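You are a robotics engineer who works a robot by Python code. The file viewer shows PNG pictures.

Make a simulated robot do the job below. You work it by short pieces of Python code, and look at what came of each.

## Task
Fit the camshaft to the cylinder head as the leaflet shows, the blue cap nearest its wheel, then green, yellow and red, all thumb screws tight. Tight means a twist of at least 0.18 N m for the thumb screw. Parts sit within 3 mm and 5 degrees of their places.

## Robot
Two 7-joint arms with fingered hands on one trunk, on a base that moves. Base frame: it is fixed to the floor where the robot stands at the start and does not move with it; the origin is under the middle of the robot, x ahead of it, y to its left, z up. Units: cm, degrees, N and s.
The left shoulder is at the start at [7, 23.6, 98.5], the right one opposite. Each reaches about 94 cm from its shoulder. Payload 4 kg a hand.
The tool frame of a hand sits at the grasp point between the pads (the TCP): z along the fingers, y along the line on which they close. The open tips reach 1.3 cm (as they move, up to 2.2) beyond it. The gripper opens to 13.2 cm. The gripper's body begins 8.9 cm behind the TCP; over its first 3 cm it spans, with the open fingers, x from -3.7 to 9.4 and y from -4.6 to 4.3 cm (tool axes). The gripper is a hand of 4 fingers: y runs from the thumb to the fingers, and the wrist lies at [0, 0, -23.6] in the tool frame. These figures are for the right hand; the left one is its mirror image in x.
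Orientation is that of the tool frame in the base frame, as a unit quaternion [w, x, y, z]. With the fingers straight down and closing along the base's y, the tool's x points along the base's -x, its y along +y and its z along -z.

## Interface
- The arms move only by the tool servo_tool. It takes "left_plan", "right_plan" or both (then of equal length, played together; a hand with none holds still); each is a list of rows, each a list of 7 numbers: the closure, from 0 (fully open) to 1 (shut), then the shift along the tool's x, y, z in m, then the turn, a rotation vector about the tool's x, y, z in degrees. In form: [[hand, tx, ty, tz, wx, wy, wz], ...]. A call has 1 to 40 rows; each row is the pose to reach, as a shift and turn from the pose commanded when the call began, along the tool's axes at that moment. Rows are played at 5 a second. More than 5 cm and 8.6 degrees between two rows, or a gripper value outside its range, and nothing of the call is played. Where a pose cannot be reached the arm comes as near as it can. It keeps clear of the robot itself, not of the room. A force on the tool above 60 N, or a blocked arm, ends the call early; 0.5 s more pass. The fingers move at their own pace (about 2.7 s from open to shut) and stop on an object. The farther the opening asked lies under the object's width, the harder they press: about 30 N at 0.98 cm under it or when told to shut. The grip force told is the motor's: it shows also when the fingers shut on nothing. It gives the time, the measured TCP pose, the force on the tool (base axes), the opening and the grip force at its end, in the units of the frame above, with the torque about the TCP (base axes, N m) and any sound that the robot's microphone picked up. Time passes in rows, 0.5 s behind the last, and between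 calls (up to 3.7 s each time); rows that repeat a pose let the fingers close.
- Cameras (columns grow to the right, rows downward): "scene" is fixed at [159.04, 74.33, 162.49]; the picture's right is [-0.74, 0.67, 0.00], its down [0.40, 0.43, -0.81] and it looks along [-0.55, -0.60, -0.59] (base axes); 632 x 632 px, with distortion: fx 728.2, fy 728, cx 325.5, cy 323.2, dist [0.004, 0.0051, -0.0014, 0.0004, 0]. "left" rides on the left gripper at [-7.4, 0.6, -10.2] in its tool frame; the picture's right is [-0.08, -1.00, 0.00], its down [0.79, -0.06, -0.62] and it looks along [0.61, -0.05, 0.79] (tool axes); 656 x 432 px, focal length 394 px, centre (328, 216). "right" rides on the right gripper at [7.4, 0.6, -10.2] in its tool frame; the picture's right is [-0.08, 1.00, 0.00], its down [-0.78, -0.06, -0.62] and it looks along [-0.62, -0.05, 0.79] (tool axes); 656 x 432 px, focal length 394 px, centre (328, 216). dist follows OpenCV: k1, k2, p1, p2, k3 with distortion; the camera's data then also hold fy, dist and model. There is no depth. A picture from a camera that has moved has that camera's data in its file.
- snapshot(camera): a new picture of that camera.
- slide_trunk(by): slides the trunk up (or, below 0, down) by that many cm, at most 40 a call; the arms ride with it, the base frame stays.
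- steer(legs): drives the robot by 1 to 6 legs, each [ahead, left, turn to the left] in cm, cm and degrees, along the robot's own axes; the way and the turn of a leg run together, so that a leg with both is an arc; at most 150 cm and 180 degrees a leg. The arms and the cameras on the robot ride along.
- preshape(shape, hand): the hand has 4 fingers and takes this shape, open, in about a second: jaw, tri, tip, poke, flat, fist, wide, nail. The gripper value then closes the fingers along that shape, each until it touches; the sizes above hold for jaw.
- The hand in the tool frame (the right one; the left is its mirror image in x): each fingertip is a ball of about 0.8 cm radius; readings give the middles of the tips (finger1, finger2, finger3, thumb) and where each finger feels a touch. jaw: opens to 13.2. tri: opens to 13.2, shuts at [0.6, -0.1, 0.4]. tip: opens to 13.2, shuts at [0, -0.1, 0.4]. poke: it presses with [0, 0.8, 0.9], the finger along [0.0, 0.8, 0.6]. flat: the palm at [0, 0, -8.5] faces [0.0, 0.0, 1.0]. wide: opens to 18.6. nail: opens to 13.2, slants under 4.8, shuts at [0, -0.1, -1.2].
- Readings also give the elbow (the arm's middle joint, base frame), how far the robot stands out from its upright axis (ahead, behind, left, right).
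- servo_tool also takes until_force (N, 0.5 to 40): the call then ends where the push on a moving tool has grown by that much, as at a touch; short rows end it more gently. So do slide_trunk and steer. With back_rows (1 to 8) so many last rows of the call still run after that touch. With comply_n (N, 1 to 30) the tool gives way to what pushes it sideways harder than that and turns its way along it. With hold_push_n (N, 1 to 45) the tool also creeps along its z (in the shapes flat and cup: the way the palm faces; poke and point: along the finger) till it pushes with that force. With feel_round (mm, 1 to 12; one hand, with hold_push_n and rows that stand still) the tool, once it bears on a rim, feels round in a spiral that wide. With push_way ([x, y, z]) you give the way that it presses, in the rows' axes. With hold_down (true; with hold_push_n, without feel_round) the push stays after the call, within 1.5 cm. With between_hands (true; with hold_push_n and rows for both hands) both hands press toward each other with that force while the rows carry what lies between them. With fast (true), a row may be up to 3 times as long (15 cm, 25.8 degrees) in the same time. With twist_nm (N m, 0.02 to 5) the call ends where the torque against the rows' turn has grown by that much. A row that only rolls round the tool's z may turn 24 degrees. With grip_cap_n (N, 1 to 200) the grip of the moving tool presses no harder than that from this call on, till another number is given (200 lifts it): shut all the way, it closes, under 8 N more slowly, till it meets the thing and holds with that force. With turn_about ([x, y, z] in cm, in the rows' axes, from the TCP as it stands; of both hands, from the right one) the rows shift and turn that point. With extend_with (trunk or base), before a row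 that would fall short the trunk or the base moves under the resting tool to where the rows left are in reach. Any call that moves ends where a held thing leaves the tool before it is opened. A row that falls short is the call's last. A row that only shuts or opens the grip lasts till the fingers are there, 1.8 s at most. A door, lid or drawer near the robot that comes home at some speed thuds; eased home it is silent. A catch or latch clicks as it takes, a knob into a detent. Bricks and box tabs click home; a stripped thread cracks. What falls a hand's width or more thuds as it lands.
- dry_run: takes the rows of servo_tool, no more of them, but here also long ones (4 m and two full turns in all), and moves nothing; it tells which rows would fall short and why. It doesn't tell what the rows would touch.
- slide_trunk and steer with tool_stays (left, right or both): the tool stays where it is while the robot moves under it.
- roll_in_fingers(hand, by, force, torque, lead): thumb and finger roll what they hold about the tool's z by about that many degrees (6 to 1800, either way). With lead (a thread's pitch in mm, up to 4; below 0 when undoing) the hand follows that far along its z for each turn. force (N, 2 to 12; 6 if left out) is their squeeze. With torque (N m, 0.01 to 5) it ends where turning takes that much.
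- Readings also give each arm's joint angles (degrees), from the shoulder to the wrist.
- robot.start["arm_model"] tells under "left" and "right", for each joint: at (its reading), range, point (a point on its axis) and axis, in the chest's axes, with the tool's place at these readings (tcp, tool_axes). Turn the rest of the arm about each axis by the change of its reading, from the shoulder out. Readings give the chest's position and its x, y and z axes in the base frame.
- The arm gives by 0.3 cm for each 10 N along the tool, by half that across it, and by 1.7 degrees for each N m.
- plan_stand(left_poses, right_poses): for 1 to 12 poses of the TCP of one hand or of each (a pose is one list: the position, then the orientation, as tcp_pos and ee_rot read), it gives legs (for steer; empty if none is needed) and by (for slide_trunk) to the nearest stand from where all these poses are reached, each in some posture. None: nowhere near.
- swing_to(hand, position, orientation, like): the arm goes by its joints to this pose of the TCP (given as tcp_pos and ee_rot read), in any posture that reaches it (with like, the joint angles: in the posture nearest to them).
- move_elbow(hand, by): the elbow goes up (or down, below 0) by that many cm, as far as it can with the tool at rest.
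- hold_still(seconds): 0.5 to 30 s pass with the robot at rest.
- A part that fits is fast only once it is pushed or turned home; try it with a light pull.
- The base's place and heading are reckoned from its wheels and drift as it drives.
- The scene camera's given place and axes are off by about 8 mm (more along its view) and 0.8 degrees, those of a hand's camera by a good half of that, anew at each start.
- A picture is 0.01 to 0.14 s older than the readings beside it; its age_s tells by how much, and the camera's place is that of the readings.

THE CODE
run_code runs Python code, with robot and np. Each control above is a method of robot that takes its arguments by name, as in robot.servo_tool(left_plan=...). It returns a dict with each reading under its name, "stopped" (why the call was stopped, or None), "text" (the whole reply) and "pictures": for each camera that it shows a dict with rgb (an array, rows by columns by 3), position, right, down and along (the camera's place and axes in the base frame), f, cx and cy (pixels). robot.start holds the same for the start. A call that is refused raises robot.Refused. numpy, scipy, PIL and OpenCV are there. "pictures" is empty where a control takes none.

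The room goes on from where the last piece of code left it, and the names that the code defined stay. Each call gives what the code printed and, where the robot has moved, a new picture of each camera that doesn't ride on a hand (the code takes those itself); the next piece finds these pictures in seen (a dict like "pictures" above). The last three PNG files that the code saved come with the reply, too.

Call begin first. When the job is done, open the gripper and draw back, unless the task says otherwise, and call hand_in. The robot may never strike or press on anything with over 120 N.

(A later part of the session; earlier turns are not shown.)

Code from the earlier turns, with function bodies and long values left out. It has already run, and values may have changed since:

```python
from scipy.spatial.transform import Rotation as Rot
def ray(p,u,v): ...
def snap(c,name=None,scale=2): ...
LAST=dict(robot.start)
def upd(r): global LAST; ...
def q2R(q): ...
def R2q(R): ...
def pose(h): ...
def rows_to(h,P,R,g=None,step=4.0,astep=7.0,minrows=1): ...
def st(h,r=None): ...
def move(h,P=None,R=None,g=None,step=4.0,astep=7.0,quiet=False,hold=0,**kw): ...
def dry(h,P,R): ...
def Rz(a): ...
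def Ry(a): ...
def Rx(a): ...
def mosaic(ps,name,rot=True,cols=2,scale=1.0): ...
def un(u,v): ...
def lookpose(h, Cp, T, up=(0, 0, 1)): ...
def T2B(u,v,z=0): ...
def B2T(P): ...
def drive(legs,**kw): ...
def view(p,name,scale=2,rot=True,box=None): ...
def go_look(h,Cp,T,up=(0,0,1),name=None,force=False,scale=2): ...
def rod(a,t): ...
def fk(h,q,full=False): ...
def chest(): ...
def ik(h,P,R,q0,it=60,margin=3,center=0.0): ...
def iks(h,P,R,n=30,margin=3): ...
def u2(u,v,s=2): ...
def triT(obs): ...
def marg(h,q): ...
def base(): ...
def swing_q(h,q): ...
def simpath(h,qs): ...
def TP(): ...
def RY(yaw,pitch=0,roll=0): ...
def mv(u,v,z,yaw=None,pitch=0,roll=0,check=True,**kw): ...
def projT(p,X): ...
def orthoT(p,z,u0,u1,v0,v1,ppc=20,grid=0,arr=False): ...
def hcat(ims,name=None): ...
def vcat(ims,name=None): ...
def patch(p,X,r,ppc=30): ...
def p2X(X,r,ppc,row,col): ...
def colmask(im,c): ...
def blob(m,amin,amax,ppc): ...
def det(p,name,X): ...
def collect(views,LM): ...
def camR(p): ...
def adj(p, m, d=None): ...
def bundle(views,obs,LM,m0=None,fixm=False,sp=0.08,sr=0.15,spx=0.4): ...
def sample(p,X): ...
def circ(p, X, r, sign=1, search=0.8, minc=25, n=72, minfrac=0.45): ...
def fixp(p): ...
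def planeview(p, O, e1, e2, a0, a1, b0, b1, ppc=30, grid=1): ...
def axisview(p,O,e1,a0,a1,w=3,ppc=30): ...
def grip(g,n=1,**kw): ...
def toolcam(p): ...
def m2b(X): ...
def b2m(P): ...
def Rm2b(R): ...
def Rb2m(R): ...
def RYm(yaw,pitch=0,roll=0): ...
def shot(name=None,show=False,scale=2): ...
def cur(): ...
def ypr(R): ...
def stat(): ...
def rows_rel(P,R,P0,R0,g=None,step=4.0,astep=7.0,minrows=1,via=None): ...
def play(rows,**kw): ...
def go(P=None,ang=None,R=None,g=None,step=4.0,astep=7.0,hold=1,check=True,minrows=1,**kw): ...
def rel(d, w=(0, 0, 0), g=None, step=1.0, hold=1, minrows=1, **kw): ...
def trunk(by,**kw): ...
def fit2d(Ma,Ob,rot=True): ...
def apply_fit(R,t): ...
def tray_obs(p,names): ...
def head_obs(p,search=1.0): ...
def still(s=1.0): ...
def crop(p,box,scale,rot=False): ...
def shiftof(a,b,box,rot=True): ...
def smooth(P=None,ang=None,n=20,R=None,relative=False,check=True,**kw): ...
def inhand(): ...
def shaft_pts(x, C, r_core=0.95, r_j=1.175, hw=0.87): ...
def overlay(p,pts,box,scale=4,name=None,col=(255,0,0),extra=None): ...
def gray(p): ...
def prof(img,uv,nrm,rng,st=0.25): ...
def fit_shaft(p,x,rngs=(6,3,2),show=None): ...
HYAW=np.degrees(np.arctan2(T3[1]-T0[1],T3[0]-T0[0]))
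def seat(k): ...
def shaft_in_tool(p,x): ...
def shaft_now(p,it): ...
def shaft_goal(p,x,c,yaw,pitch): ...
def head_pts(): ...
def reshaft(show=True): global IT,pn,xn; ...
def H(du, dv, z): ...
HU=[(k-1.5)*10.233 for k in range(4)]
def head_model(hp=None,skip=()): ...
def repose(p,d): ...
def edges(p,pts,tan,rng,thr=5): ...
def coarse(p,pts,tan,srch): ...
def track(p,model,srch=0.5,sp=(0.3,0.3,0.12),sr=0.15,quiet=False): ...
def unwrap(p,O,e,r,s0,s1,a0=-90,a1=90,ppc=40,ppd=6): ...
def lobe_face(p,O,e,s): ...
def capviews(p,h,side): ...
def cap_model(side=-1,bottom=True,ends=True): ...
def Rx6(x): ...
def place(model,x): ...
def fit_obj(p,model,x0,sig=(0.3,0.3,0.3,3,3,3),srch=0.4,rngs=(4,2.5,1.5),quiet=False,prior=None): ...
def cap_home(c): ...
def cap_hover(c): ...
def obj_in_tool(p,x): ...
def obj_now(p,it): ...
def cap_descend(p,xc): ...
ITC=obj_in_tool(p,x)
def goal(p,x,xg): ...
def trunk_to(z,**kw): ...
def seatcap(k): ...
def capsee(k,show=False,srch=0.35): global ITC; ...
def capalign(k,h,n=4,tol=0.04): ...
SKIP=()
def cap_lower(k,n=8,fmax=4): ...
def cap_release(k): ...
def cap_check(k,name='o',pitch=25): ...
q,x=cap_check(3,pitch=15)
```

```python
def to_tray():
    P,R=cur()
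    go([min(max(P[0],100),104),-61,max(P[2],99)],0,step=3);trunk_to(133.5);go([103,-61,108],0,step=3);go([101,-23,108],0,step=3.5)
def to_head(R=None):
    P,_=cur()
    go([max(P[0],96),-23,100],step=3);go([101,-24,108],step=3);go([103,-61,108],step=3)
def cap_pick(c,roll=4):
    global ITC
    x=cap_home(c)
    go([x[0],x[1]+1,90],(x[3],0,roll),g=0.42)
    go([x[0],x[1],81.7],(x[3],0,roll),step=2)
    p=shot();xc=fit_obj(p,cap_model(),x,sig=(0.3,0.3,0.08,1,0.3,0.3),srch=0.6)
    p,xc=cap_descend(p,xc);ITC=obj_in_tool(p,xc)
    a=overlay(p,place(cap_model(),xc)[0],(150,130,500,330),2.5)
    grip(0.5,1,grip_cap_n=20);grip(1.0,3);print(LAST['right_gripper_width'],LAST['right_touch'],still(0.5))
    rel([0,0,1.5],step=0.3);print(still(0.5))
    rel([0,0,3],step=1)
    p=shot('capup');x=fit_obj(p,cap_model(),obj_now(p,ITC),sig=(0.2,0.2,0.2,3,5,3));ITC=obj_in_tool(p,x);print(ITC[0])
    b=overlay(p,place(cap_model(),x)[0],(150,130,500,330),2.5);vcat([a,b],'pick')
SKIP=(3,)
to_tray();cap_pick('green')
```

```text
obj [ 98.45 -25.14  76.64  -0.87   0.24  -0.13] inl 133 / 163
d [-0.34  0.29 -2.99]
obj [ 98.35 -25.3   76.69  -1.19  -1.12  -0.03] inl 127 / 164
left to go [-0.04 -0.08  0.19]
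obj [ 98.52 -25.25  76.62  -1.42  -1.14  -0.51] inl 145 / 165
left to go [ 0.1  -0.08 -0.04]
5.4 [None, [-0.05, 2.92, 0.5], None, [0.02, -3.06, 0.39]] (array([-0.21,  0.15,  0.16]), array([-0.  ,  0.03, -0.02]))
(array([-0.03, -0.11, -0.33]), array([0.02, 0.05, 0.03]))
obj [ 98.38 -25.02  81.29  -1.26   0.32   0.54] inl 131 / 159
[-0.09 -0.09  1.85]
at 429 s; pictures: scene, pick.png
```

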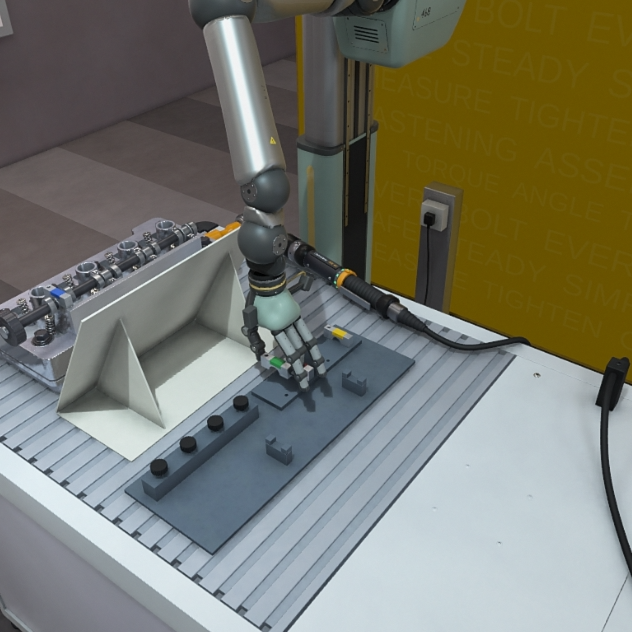

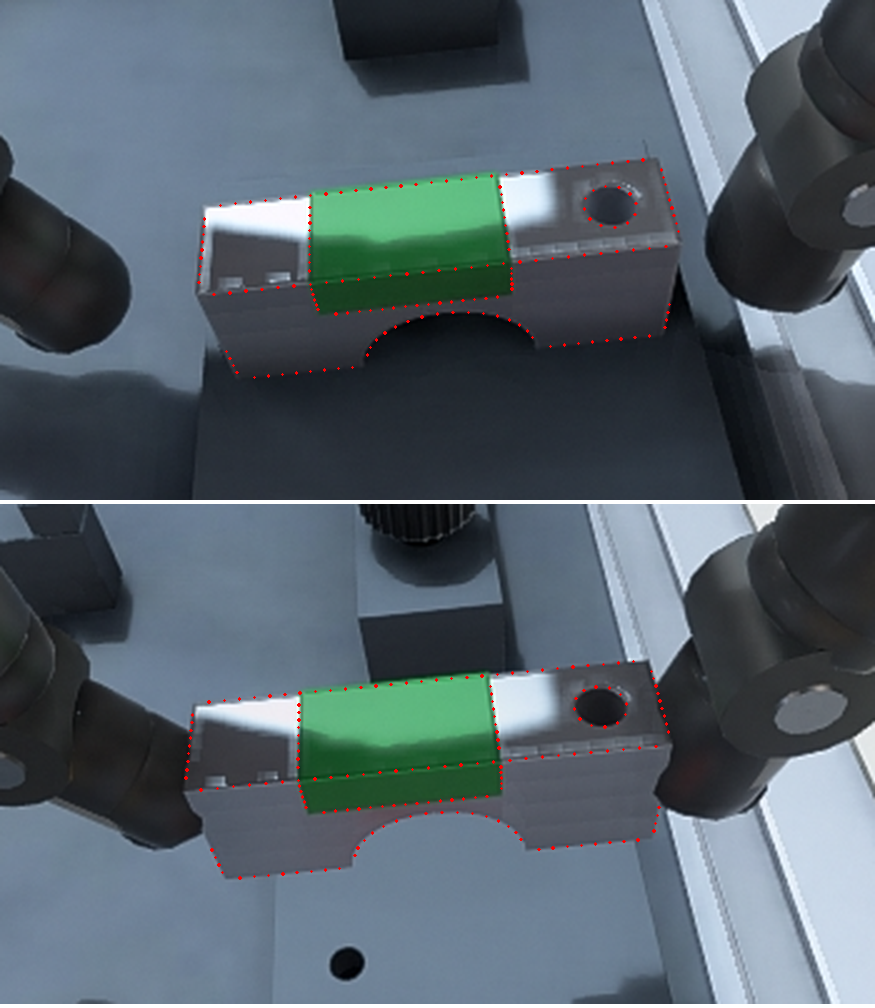

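```python
def cap_bring(k,tz):
    to_head();trunk_to(tz)
    p=shot();xg=seatcap(k);xg[2]+=5
    P,R=goal(p,obj_now(p,ITC),xg);go(P,R=R,step=2);print(LAST['right_joint angles'])
    capsee(k,srch=0.8)
    capalign(k,2.2,n=2);capalign(k,1.1);capsee(k,'o')
cap_bring(2,128)
```

```text
[41.4, 137.9, -118.3, 87.4, -21.9, 37.8, 54.9]
cap-seat [-0.19  0.07  5.01  0.15  0.2   0.25] | intool [-0.1  -0.08  1.84] | trk [-0.11  0.12 -0.02]
cap-seat [-0.18  0.06  5.01  0.13 -0.07  0.22] | intool [-0.11 -0.08  1.84] | trk [-0.11  0.12 -0.02]
cap-seat [ 0.03 -0.01  2.24 -0.54 -0.04 -0.28] | intool [-0.11 -0.09  1.84] | trk [-0.02  0.09  0.01]
cap-seat [ 0.02 -0.01  2.24 -0.52 -0.21 -0.26] | intool [-0.11 -0.09  1.84] | trk [-0.02  0.09  0.01]
cap-seat [-0.03 -0.05  1.06  0.2  -0.35 -0.52] | intool [-0.11 -0.09  1.85] | trk [-0.15 -0.06 -0.02]
cap-seat [-0.05  0.06  1.07  0.14  0.07  0.91] | intool [-0.11 -0.09  1.84] | trk [-0.11 -0.02 -0.04]
cap-seat [ 0.05 -0.01  1.07  0.12  0.23  0.01] | intool [-0.1  -0.08  1.84] | trk [-0.09 -0.01  0.1 ]
cap-seat [ 0.05 -0.02  1.06  0.14  0.26  0.01] | intool [-0.11 -0.09  1.84] | trk [-0.09 -0.01  0.1 ]
at 442 s; pictures: scene, o.png
```

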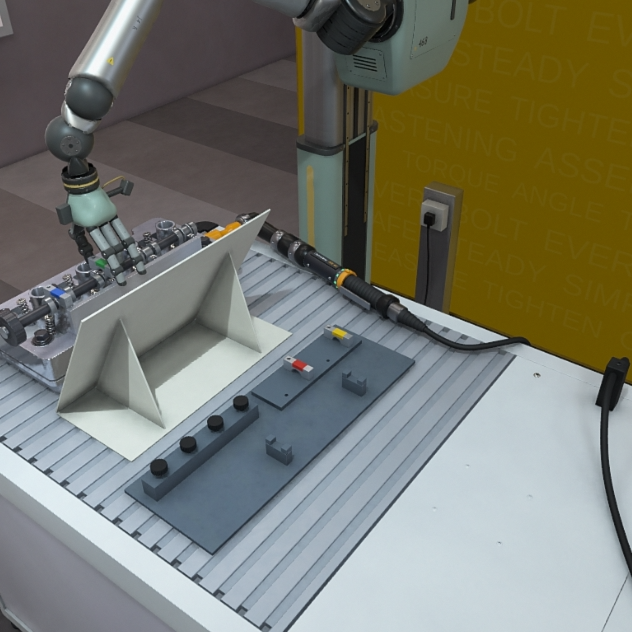

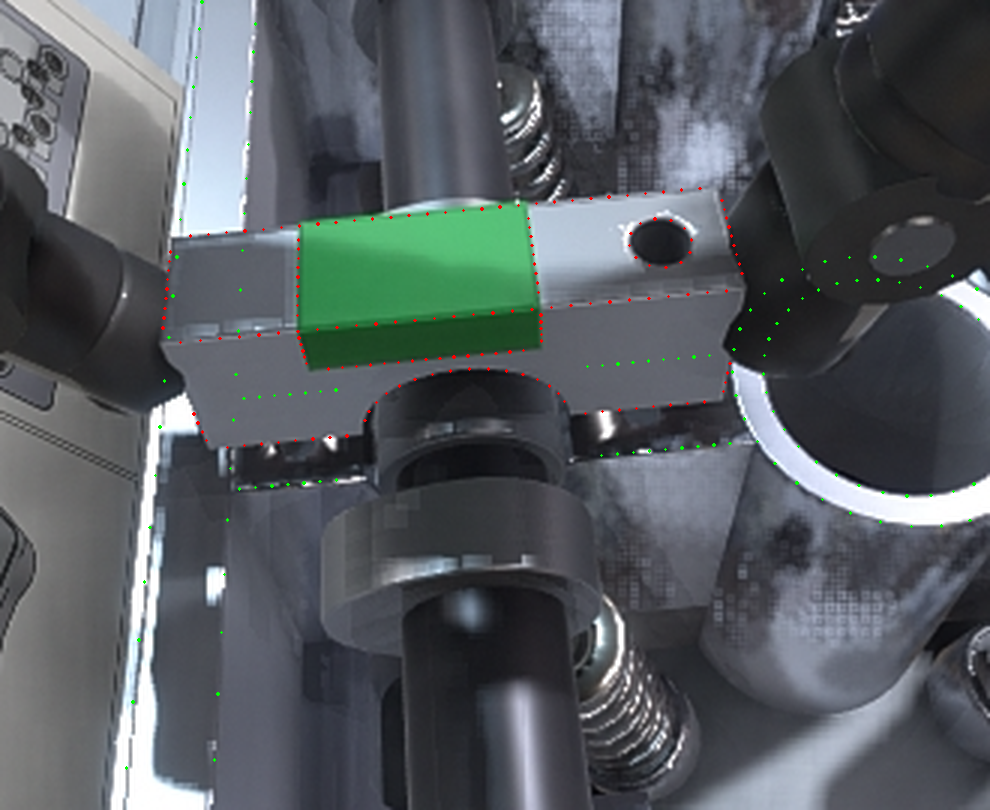

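```python
q,x,e=cap_lower(2)
```

```text
cap-seat [ 0.06 -0.02  1.06  0.11  0.22  0.  ] | intool [-0.1  -0.09  1.84] | trk [-0.09 -0.01  0.09]
   F [ 0.15  0.02 -0.48] M [ 0.01  0.02 -0.02] 0
cap-seat [-0.02 -0.02  0.9   0.15  0.29  0.05] | intool [-0.1  -0.09  1.84] | trk [-0.2   0.09  0.04]
   F [ 0.16  0.08 -0.4 ] M [-0.05 -0.02 -0.02] 0
cap-seat [ 0.09 -0.01  0.63  0.22  0.01 -0.47] | intool [-0.1  -0.07  1.84] | trk [-0.2   0.02  0.09]
   F [ 0.11 -0.02 -0.25] M [0.   0.01 0.01] 0
cap-seat [0.01 0.02 0.53 0.15 0.15 0.11] | intool [-0.1  -0.07  1.84] | trk [-0.09  0.06 -0.06]
   F [ 0.18 -0.05 -0.37] M [ 0.04 -0.03  0.04] 0
cap-seat [ 0.04  0.02  0.26  0.29 -0.29 -0.04] | intool [-0.11 -0.07  1.84] | trk [-0.08  0.08  0.04]
   F [ 0.36  0.02 -0.11] M [-0.04 -0.   -0.02] 0
cap-seat [ 0.06 -0.01  0.02  0.09 -0.01 -0.22] | intool [-0.11 -0.07  1.84] | trk [-0.11  0.03 -0.13]
   F [-0.21 -0.41  1.51] M [-0.01 -0.03 -0.01] 0
cap-seat [-0.   -0.02  0.02  0.06 -0.25  0.1 ] | intool [-0.11 -0.07  1.82] | trk [-0.    0.22 -0.13]
   F [-0.22 -0.65  4.19] M [0.01 0.01 0.03] 0
cap-seat [-0.01 -0.01  0.02 -0.08 -0.11 -0.02] | intool [-0.1  -0.07  1.79] | trk [-0.01  0.23 -0.13]
at 449 s; pictures: scene, o.png
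```

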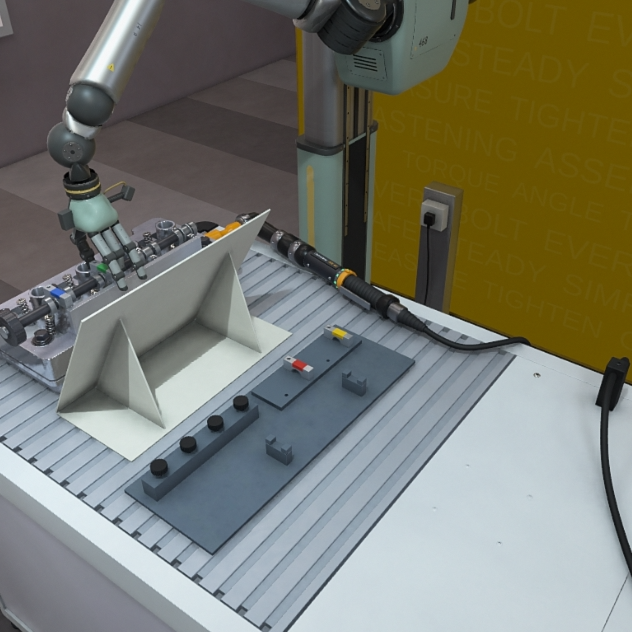

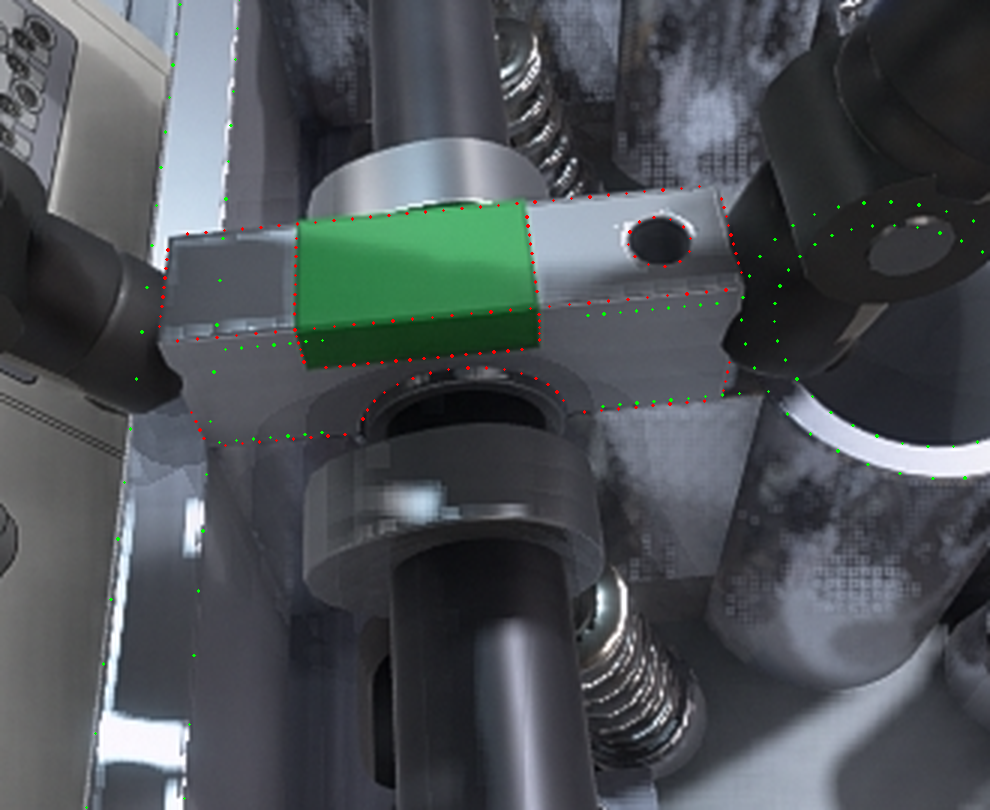

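```python
cap_release(2);q,x=cap_check(2,'chk',pitch=15);SKIP=(2,3)
to_tray();cap_pick('yellow')
```

```text
open 5.85 (array([0.2 , 1.65, 0.38]), array([ 0.02,  0.02, -0.01]))
track d [-0.1   0.21 -0.01 -0.23  0.03  0.08] inl 172 / 186
obj [103.31 -61.82  89.26   0.82   0.88  -0.05] inl 91 / 119
cap-seat [-0.01 -0.02 -0.03  0.66  0.88 -0.05]
obj [ 80.52 -24.77  76.58  -1.01   0.1    0.15] inl 118 / 168
d [ 0.03  0.1  -3.28]
obj [ 80.34 -24.93  76.62  -1.1    0.04   0.12] inl 111 / 158
left to go [-0.    0.04 -0.02]
5.37 [None, [0.02, 2.88, 0.48], None, [-0.01, -3.11, 0.37]] (array([0.09, 0.15, 0.14]), array([-0.02,  0.  ,  0.01]))
(array([ 0.3 ,  0.1 , -0.01]), array([-0.01,  0.02,  0.  ]))
obj [ 80.56 -25.01  81.22  -1.1    0.32   0.18] inl 129 / 163
[-0.01 -0.1   1.88]
at 474 s; pictures: scene, chk.png, pick.png
```

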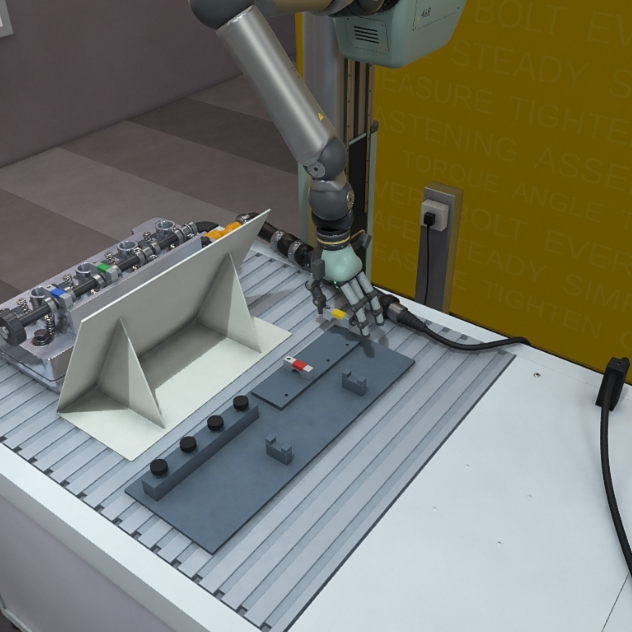

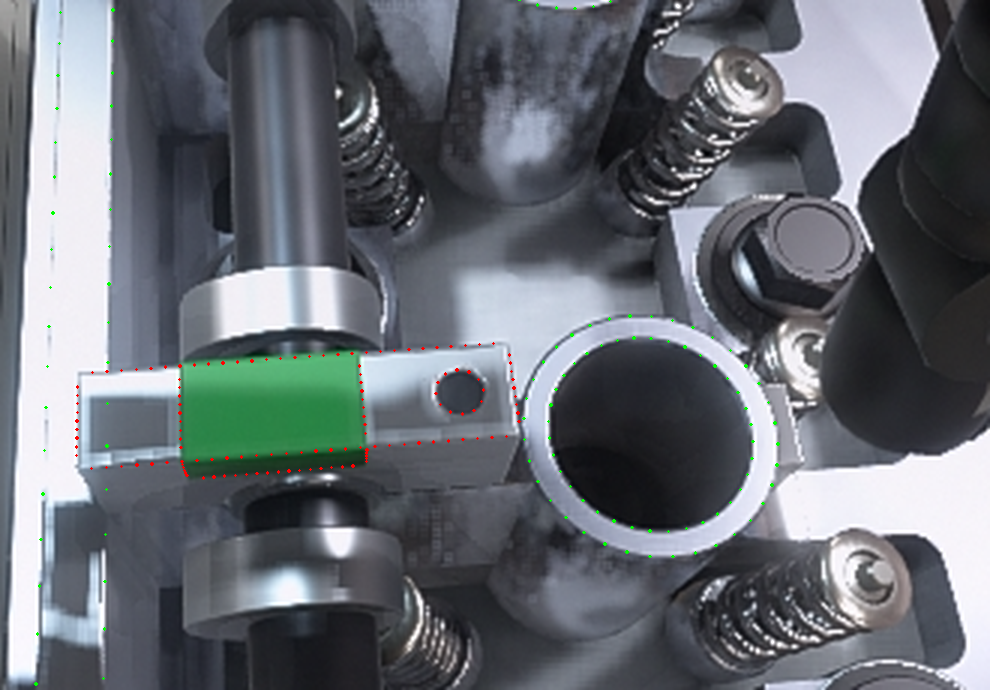

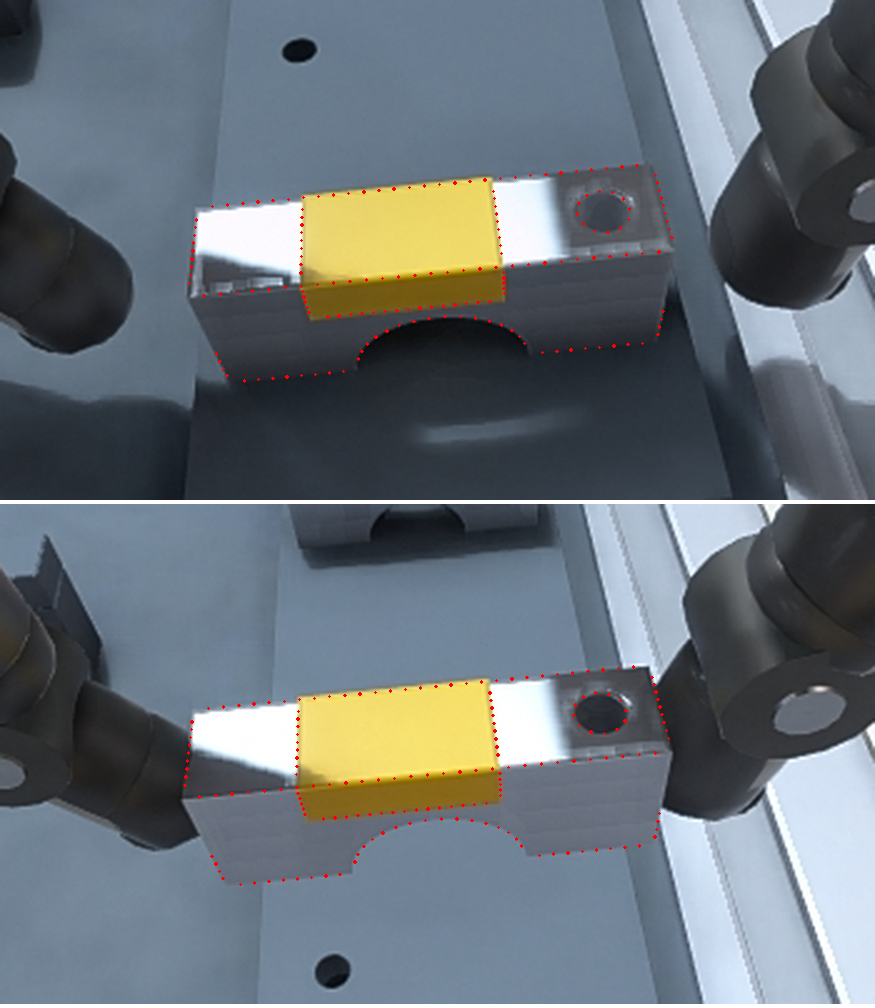

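```python
def cap_release(k):
    rel([0,0,0.1]);grip(0.48,3);print('open',LAST['right_gripper_width'],still(0.5));grip(0.42,2)
    rel([0,0,3],step=0.75)
cap_bring(1,133.5)
```

```text
[40.1, 140.4, -128.2, 106.3, -9.1, 22.2, 58.2]
cap-seat [-0.22  0.2   4.83  0.1  -0.3   0.73] | intool [-0.03 -0.07  1.89] | trk [-0.04  0.15  0.19]
cap-seat [-0.22  0.2   4.82  0.06 -0.28  0.7 ] | intool [-0.03 -0.08  1.88] | trk [-0.04  0.15  0.18]
cap-seat [-0.1  -0.01  2.22 -0.25  0.36 -0.38] | intool [-0.03 -0.09  1.9 ] | trk [-0.15 -0.04  0.03]
cap-seat [-0.1  -0.01  2.22 -0.28  0.27 -0.43] | intool [-0.03 -0.09  1.91] | trk [-0.15 -0.04  0.03]
cap-seat [ 0.15 -0.1   0.97  0.5  -0.4  -1.03] | intool [-0.03 -0.1   1.91] | trk [-0.09 -0.04 -0.13]
cap-seat [-0.07  0.03  1.23 -0.08  0.03  0.35] | intool [-0.03 -0.09  1.9 ] | trk [-0.23  0.07 -0.04]
cap-seat [ 0.02  0.01  1.18 -0.08  0.07  0.37] | intool [-0.03 -0.1   1.9 ] | trk [-0.18  0.21 -0.04]
cap-seat [ 0.02  0.01  1.18 -0.13  0.04  0.29] | intool [-0.03 -0.1   1.9 ] | trk [-0.18  0.21 -0.04]
at 486 s; pictures: scene, o.png
```

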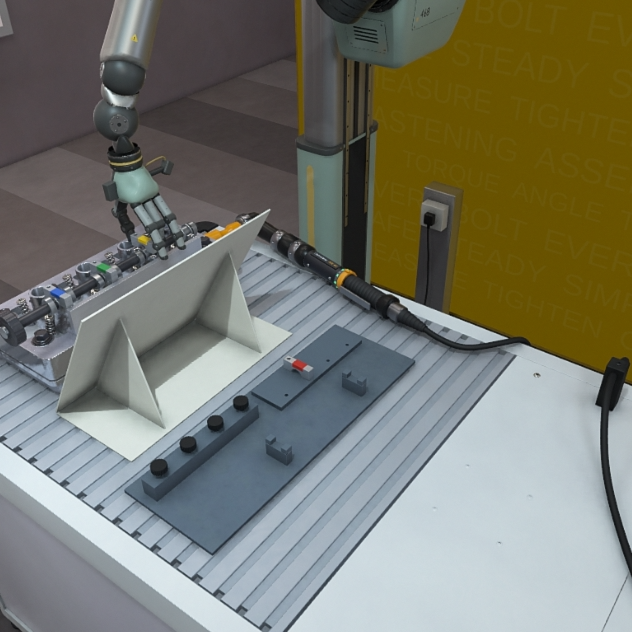

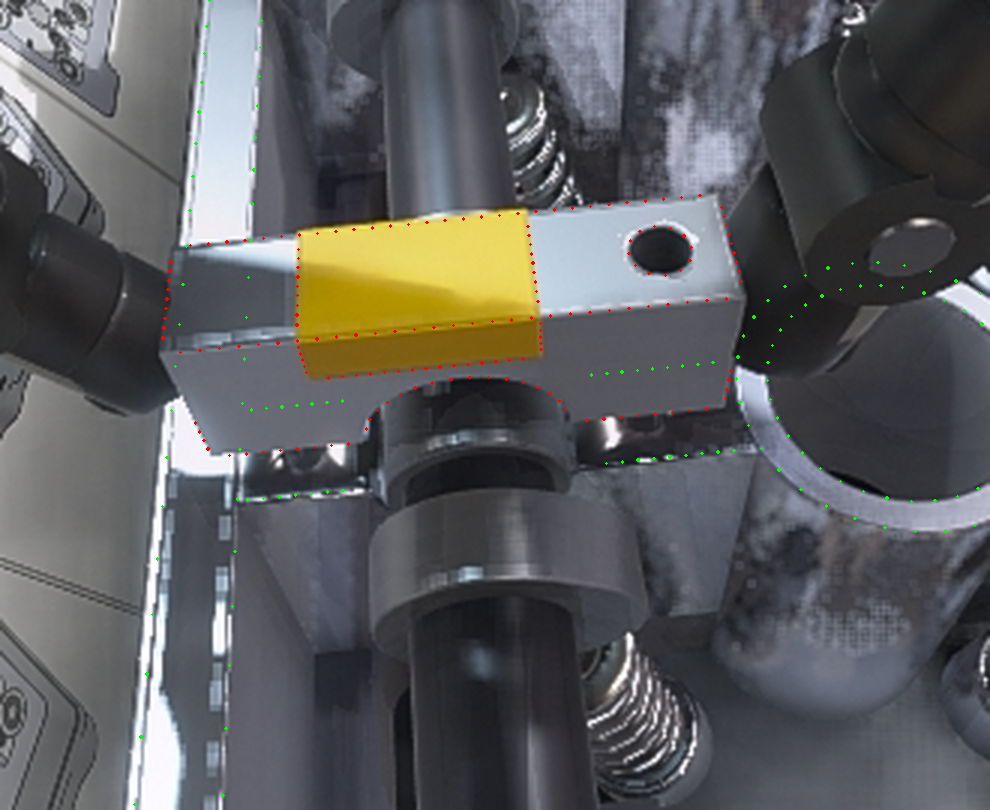

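```python
q,x,e=cap_lower(1,n=9)
```

```text
cap-seat [ 0.02  0.01  1.18 -0.11  0.03  0.28] | intool [-0.03 -0.1   1.9 ] | trk [-0.18  0.21 -0.04]
   F [-0.44 -0.33  0.01] M [-0.02 -0.01  0.02] 0
cap-seat [-0.06 -0.    0.99 -0.08  0.15  0.34] | intool [-0.03 -0.09  1.9 ] | trk [-0.12  0.12 -0.08]
   F [ 0.13 -0.13 -0.4 ] M [ 0.01  0.01 -0.01] 0
cap-seat [ 0.01 -0.01  0.62  0.15  0.17  0.48] | intool [-0.02 -0.08  1.89] | trk [-0.19  0.04 -0.  ]
   F [-0.23 -0.15 -0.1 ] M [-0.02 -0.04  0.02] 0
cap-seat [ 0.02 -0.01  0.56  0.18  0.74  0.74] | intool [ 0.   -0.09  1.88] | trk [-0.24  0.03  0.1 ]
   F [-0.12 -0.13 -0.3 ] M [-0.01 -0.01 -0.02] 0
cap-seat [-0.08 -0.01  0.33 -0.26  2.58  0.89] | intool [ 0.04 -0.08  1.92] | trk [-0.19  0.11  0.  ]
   F [ 0.    0.01 -0.43] M [-0.03  0.03 -0.02] 0
cap-seat [-0.01  0.01  0.14  0.09  1.15  0.97] | intool [-0.01 -0.08  1.93] | trk [-0.11  0.09  0.06]
   F [-0.15 -0.24  1.73] M [-0.08 -0.01  0.03] 0
cap-seat [ 0.1   0.04 -0.09 -0.13  1.24  0.53] | intool [-0.   -0.09  1.9 ] | trk [-0. -0.  0.]
   F [-0.88 -0.36  4.91] M [-0.11 -0.01  0.  ] 0
cap-seat [ 0.01  0.03 -0.   -0.43  0.73  0.15] | intool [-0.02 -0.08  1.86] | trk [-0.1  -0.    0.08]
at 493 s; pictures: scene, o.png
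```

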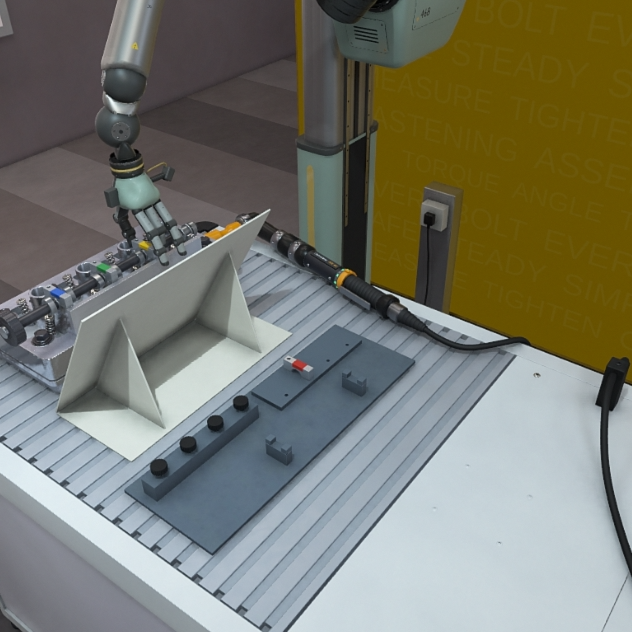

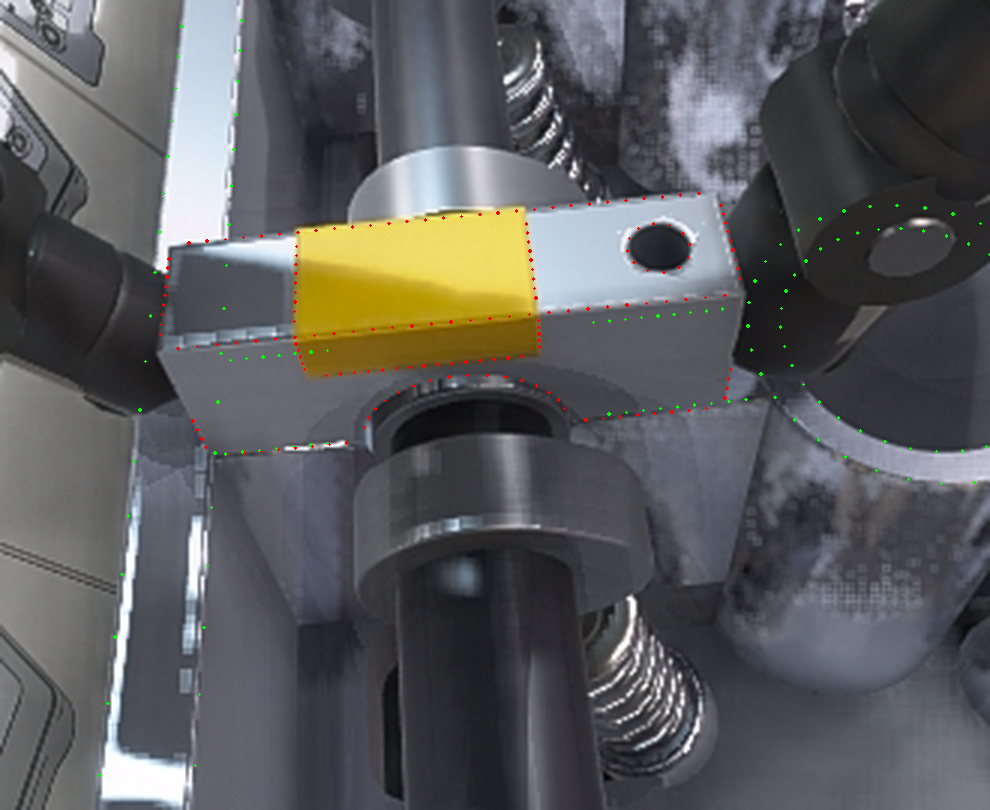

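```python
cap_release(1);q,x=cap_check(1,'chk',pitch=15);SKIP=(1,2,3)
to_tray()
go([92,-22,92],(0,0),g=0.42);pa=shot('a',True)
go([92.3,-23,90],(-60,0));pb=shot('b',True)
```

```text
open 6.38 (array([-0.12,  0.14, -0.3 ]), array([ 0.01,  0.02, -0.04]))
track d [-0.15  0.02  0.1  -0.13  0.13  0.  ] inl 172 / 198
obj [ 93.06 -61.85  89.31   0.05   0.66  -0.07] inl 86 / 117
cap-seat [-0.03 -0.02  0.02 -0.11  0.66 -0.07]
at 508 s; pictures: scene, chk.png, a.png, b.png
```

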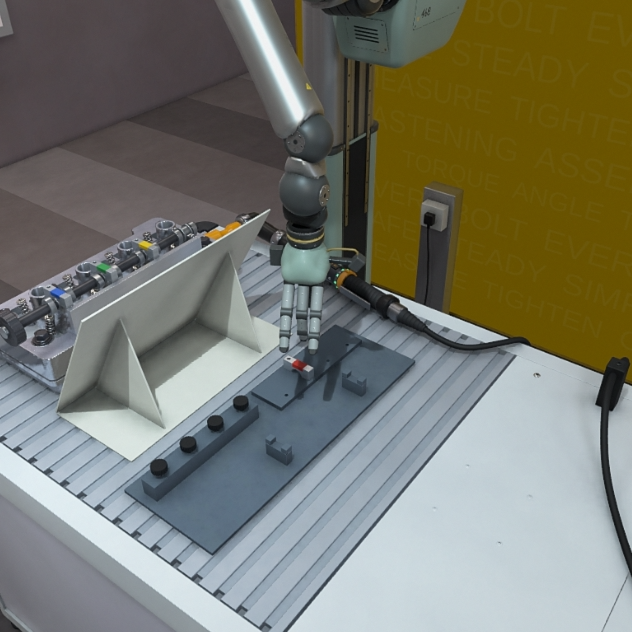

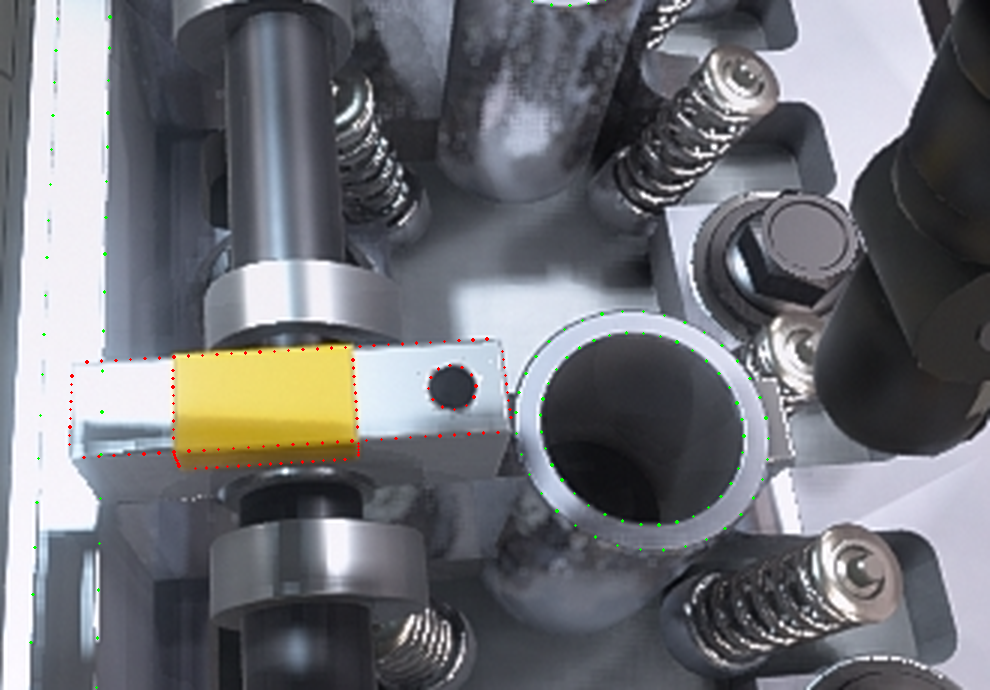

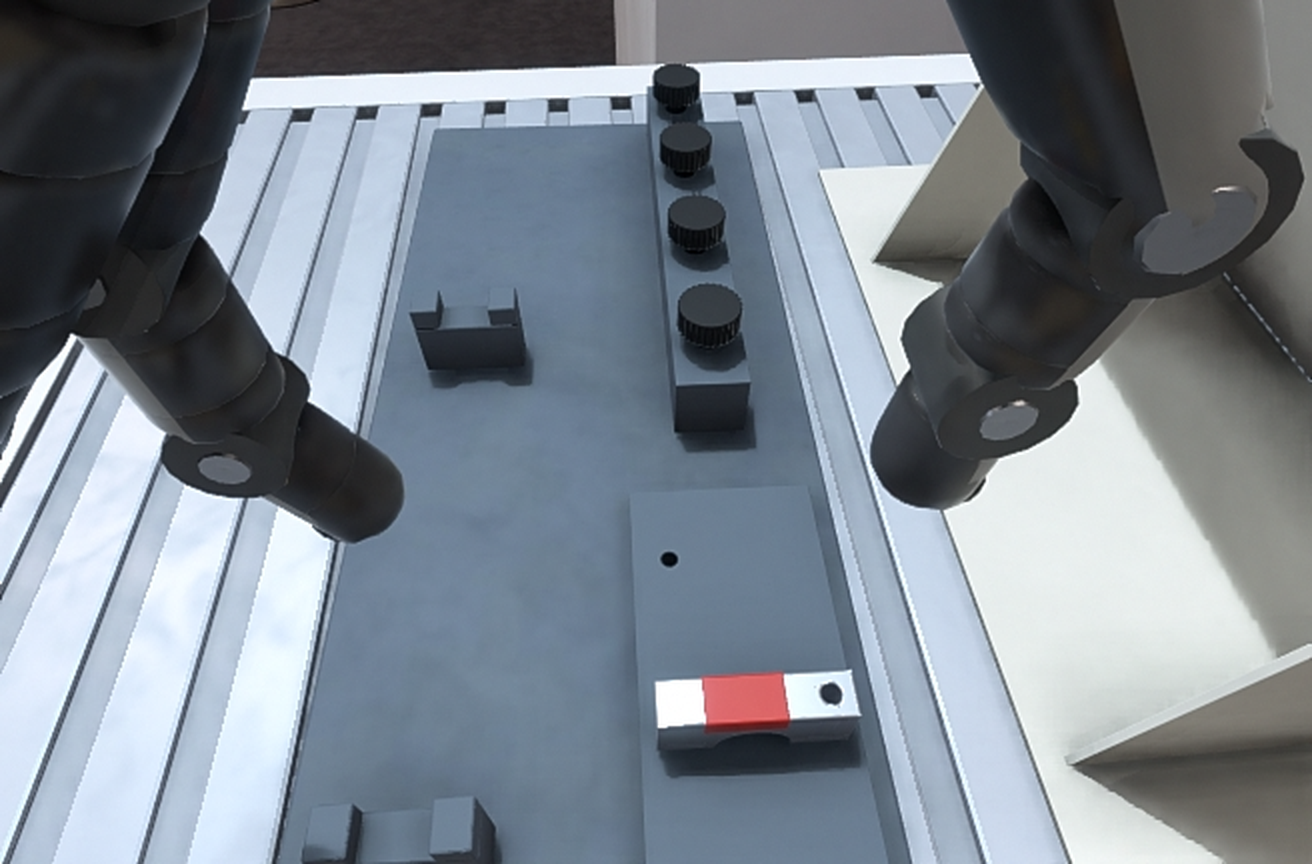

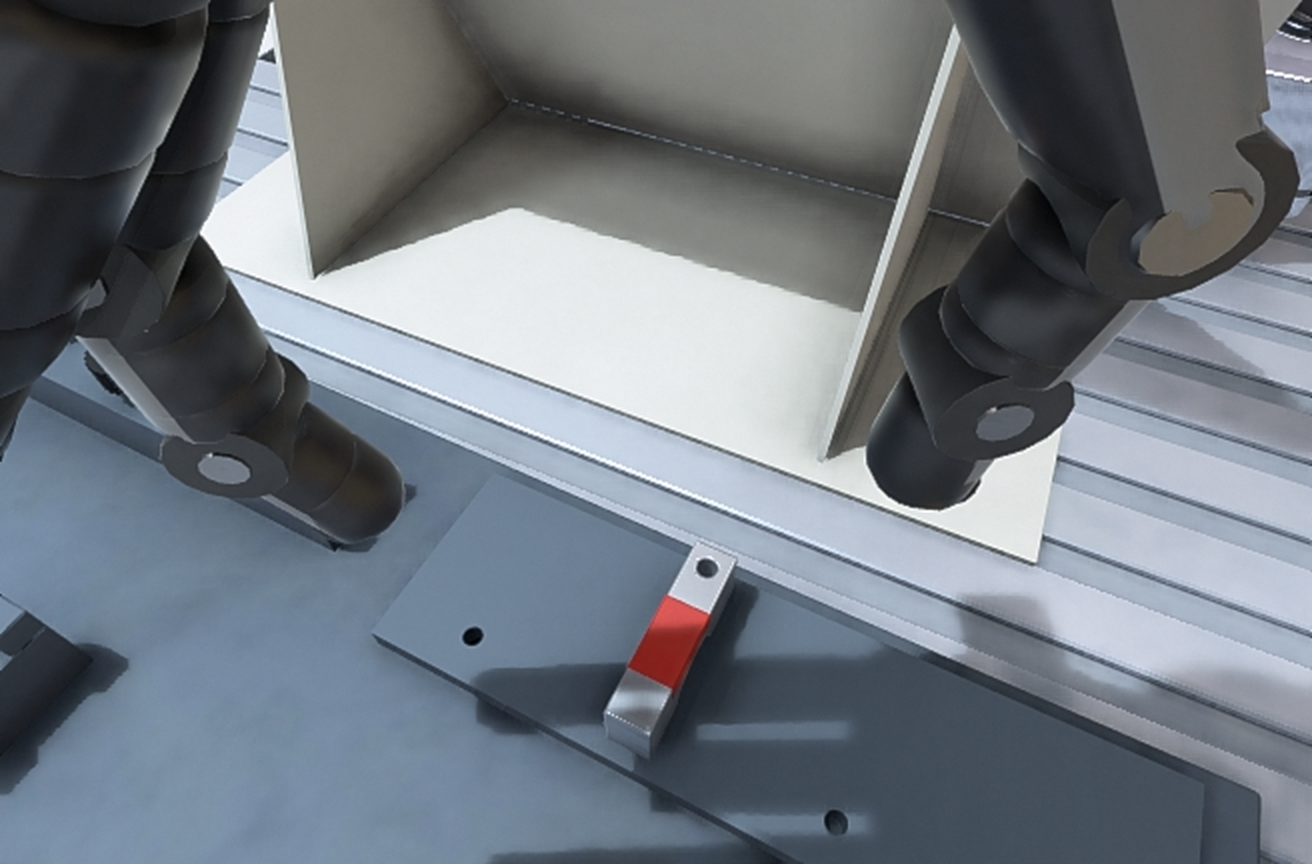

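```python
G0,e=triT([(pa,*u2(1068,763)),(pb,*u2(824,459))]);print(G0,e)
print(triT([(pa,*u2(875,261)),(pb,*u2(315,277))]))
o,d=ray(pa,*u2(1305,652));o=B2T(o);d=B2T(d);print(o+d*(G0[0]-o[0])/d[0])
o,d=ray(pb,*u2(950,35));o=B2T(o);d=B2T(d);print(o+d*(G0[0]-o[0])/d[0])
```

```text
[ 90.68 -35.54  75.31] [0.07, 0.07]
(array([116.66, -35.89,  74.65]), [0.04, 0.04])
[ 90.68 -37.84  83.77]
[ 90.68 -35.72  91.73]
at 508 s; pictures: none, as the robot has not moved
```

```python
go([94,-19,92],0);go([94,-19,92],90);go([94,-20,92],178.85);print(LAST['right_joint angles'])
x=cap_home('red');CM=cap_model(side=1)
go([x[0],x[1]+0.5,85],178.85,step=2)
go([x[0],x[1],81.7],178.85,step=1,until_force=3)
p=shot();xc=fit_obj(p,CM,x,sig=(0.3,0.3,0.08,1,0.3,0.3),srch=0.6)
OFF=np.array([0,-0.07,1.88])
rel(np.array(xc[:3])+OFF-p['P'],w=(0,0,(xc[3]+180-ypr(p['R'])[0]+180)%360-180),step=0.6,until_force=3)
p=shot();xc=fit_obj(p,CM,xc,sig=(0.3,0.3,0.1,1,0.3,0.3));print('left',np.array(xc[:3])+OFF-p['P'],LAST['right_touch'] if 'right_touch' in LAST else None,still(0.5))
overlay(p,place(CM,xc)[0],(0,60,656,380),2,'o');print(LAST['text'])
```

```text
[-40.5, 131.7, -43.8, 99.7, 2.3, 20.5, -58.8]
obj [ 92.34 -25.17  76.7   -1.39   0.02   0.26] inl 145 / 166
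obj [ 92.4  -25.29  76.74  -1.39   0.44   0.25] inl 152 / 168
left [-0.04  0.05  0.04] [None, [-0.05, 2.96, 0.46], None, [-0.02, -3.12, 0.43]] (array([ 0.4 , -0.19, -0.14]), array([-0.01, -0.05, -0.02]))
time: 522.0
left_tcp_pos: [6.49, 3.02, 137.02]
left_ee_rot: [0.001, 0.776, -0.631, 0.0]
left_wrist_force: [0.0, 0.4, 0.2]
left_mean force: [0.14, 0.26, 0.13]
left_moment: [0.01, 0.0, 0.01]
left_gripper_width: 13.16
left_grasp_force: 0.1
left_shape: jaw
left_fingertips: [[-2.29, 7.38, 0.48], [0.08, 7.36, 0.5], [2.24, 7.38, 0.51], [0.04, -7.52, 0.32]]
left_joint angles: [157.1, 15.3, -142.8, 85.1, -78.3, 64.1, -135.4]
left_elbow: [2.61, -27.82, 164.01]
right_tcp_pos: [95.25, -6.6, 78.56]
right_ee_rot: [-0.002, 0.996, 0.086, 0.0]
right_wrist_force: [-0.8, -0.2, 0.2]
right_mean force: [0.43, -0.11, -0.14]
right_moment: [0.0, -0.05, -0.02]
right_gripper_width: 7.89
right_grasp_force: 0.1
right_shape: tip
right_fingertips: [[2.31, 10.24, -1.08], [0.03, 4.61, 0.49], [-2.3, 10.29, -1.18], [0.0, -4.84, 0.45]]
right_joint angles: [-48.0, 103.9, -23.8, 91.2, -17.0, 8.0, -77.4]
right_elbow: [91.18, -17.89, 136.02]
trunk travel left (down, up): [-81.5, 12.5]
robot x, y, heading: [37.49, -43.51, 102.2]
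stands out: [62.0, 28.8, 38.6, 74.1]
chest position: [37.63, -43.18, 133.55]
chest axes: [[-0.2045, 0.9789, -0.0024], [-0.9789, -0.2044, 0.0017], [0.0012, 0.0027, 1.0]]
at 522 s; pictures: scene, o.png
```

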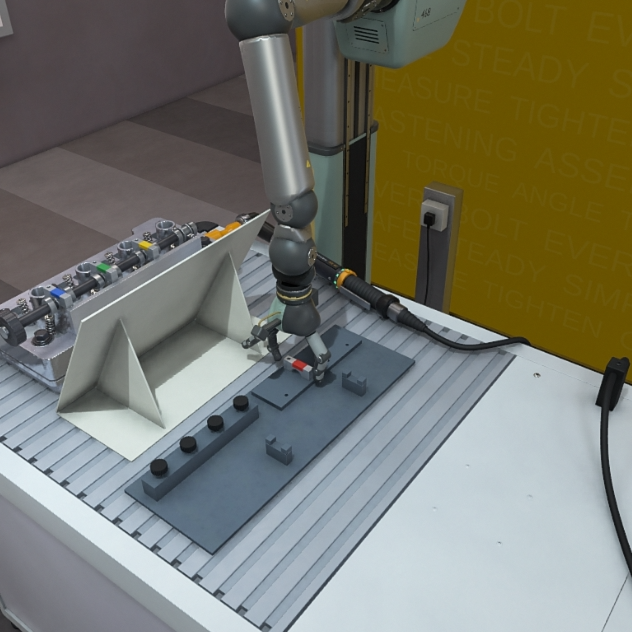

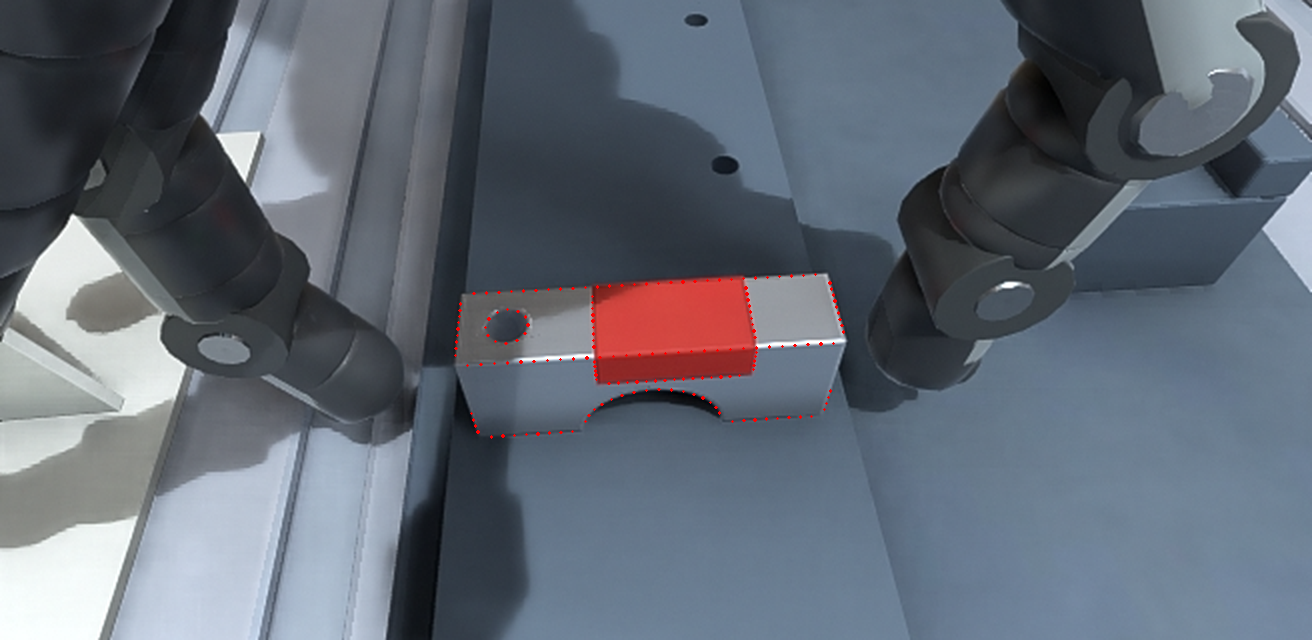

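```python
def upd(r):
    LAST.pop('right_touch',None);LAST.update({k:v for k,v in r.items() if k!='pictures'});return r
ITC=obj_in_tool(p,xc)
grip(0.5,1,grip_cap_n=20);grip(1.0,3);print(LAST['right_gripper_width'],LAST.get('right_touch'),still(0.5))
rel([0,0,1.5],step=0.3);print(still(0.5));rel([0,2,4],step=1)
p=shot();x=fit_obj(p,CM,obj_now(p,ITC),sig=(0.2,0.2,0.2,3,5,3));ITC=obj_in_tool(p,x);print(ITC[0])
overlay(p,place(CM,x)[0],(150,130,500,330),3,'o')
go([96,-20,100],step=3);go([101,-21,108],step=3);print(LAST['right_joint angles'])
drive([[-16,0,0]]);trunk_to(138);go([100,-61,108],step=3);print(LAST['right_joint angles'],base())
```

```text
5.36 [None, [-0.05, 2.9, 0.47], None, [0.04, -3.15, 0.35]] (array([0.2 , 0.91, 0.12]), array([ 0.05, -0.04,  0.  ]))
(array([ 0.1 , -0.03, -0.43]), array([0.03, 0.01, 0.  ]))
obj [ 92.42 -23.16  82.19  -1.24   0.56   0.59] inl 143 / 165
[-0.07  0.03  1.79]
[-15.0, 137.0, -55.2, 92.6, -12.4, 42.2, -71.6]
base [40.54, -59.36, 102.2] T [ 27.89 -66.25] stop None
[2.5, 136.6, -95.0, 105.5, 1.5, 31.0, -91.1] [ 27.89 -66.23  90.7 ]
at 538 s; pictures: scene, o.png
```

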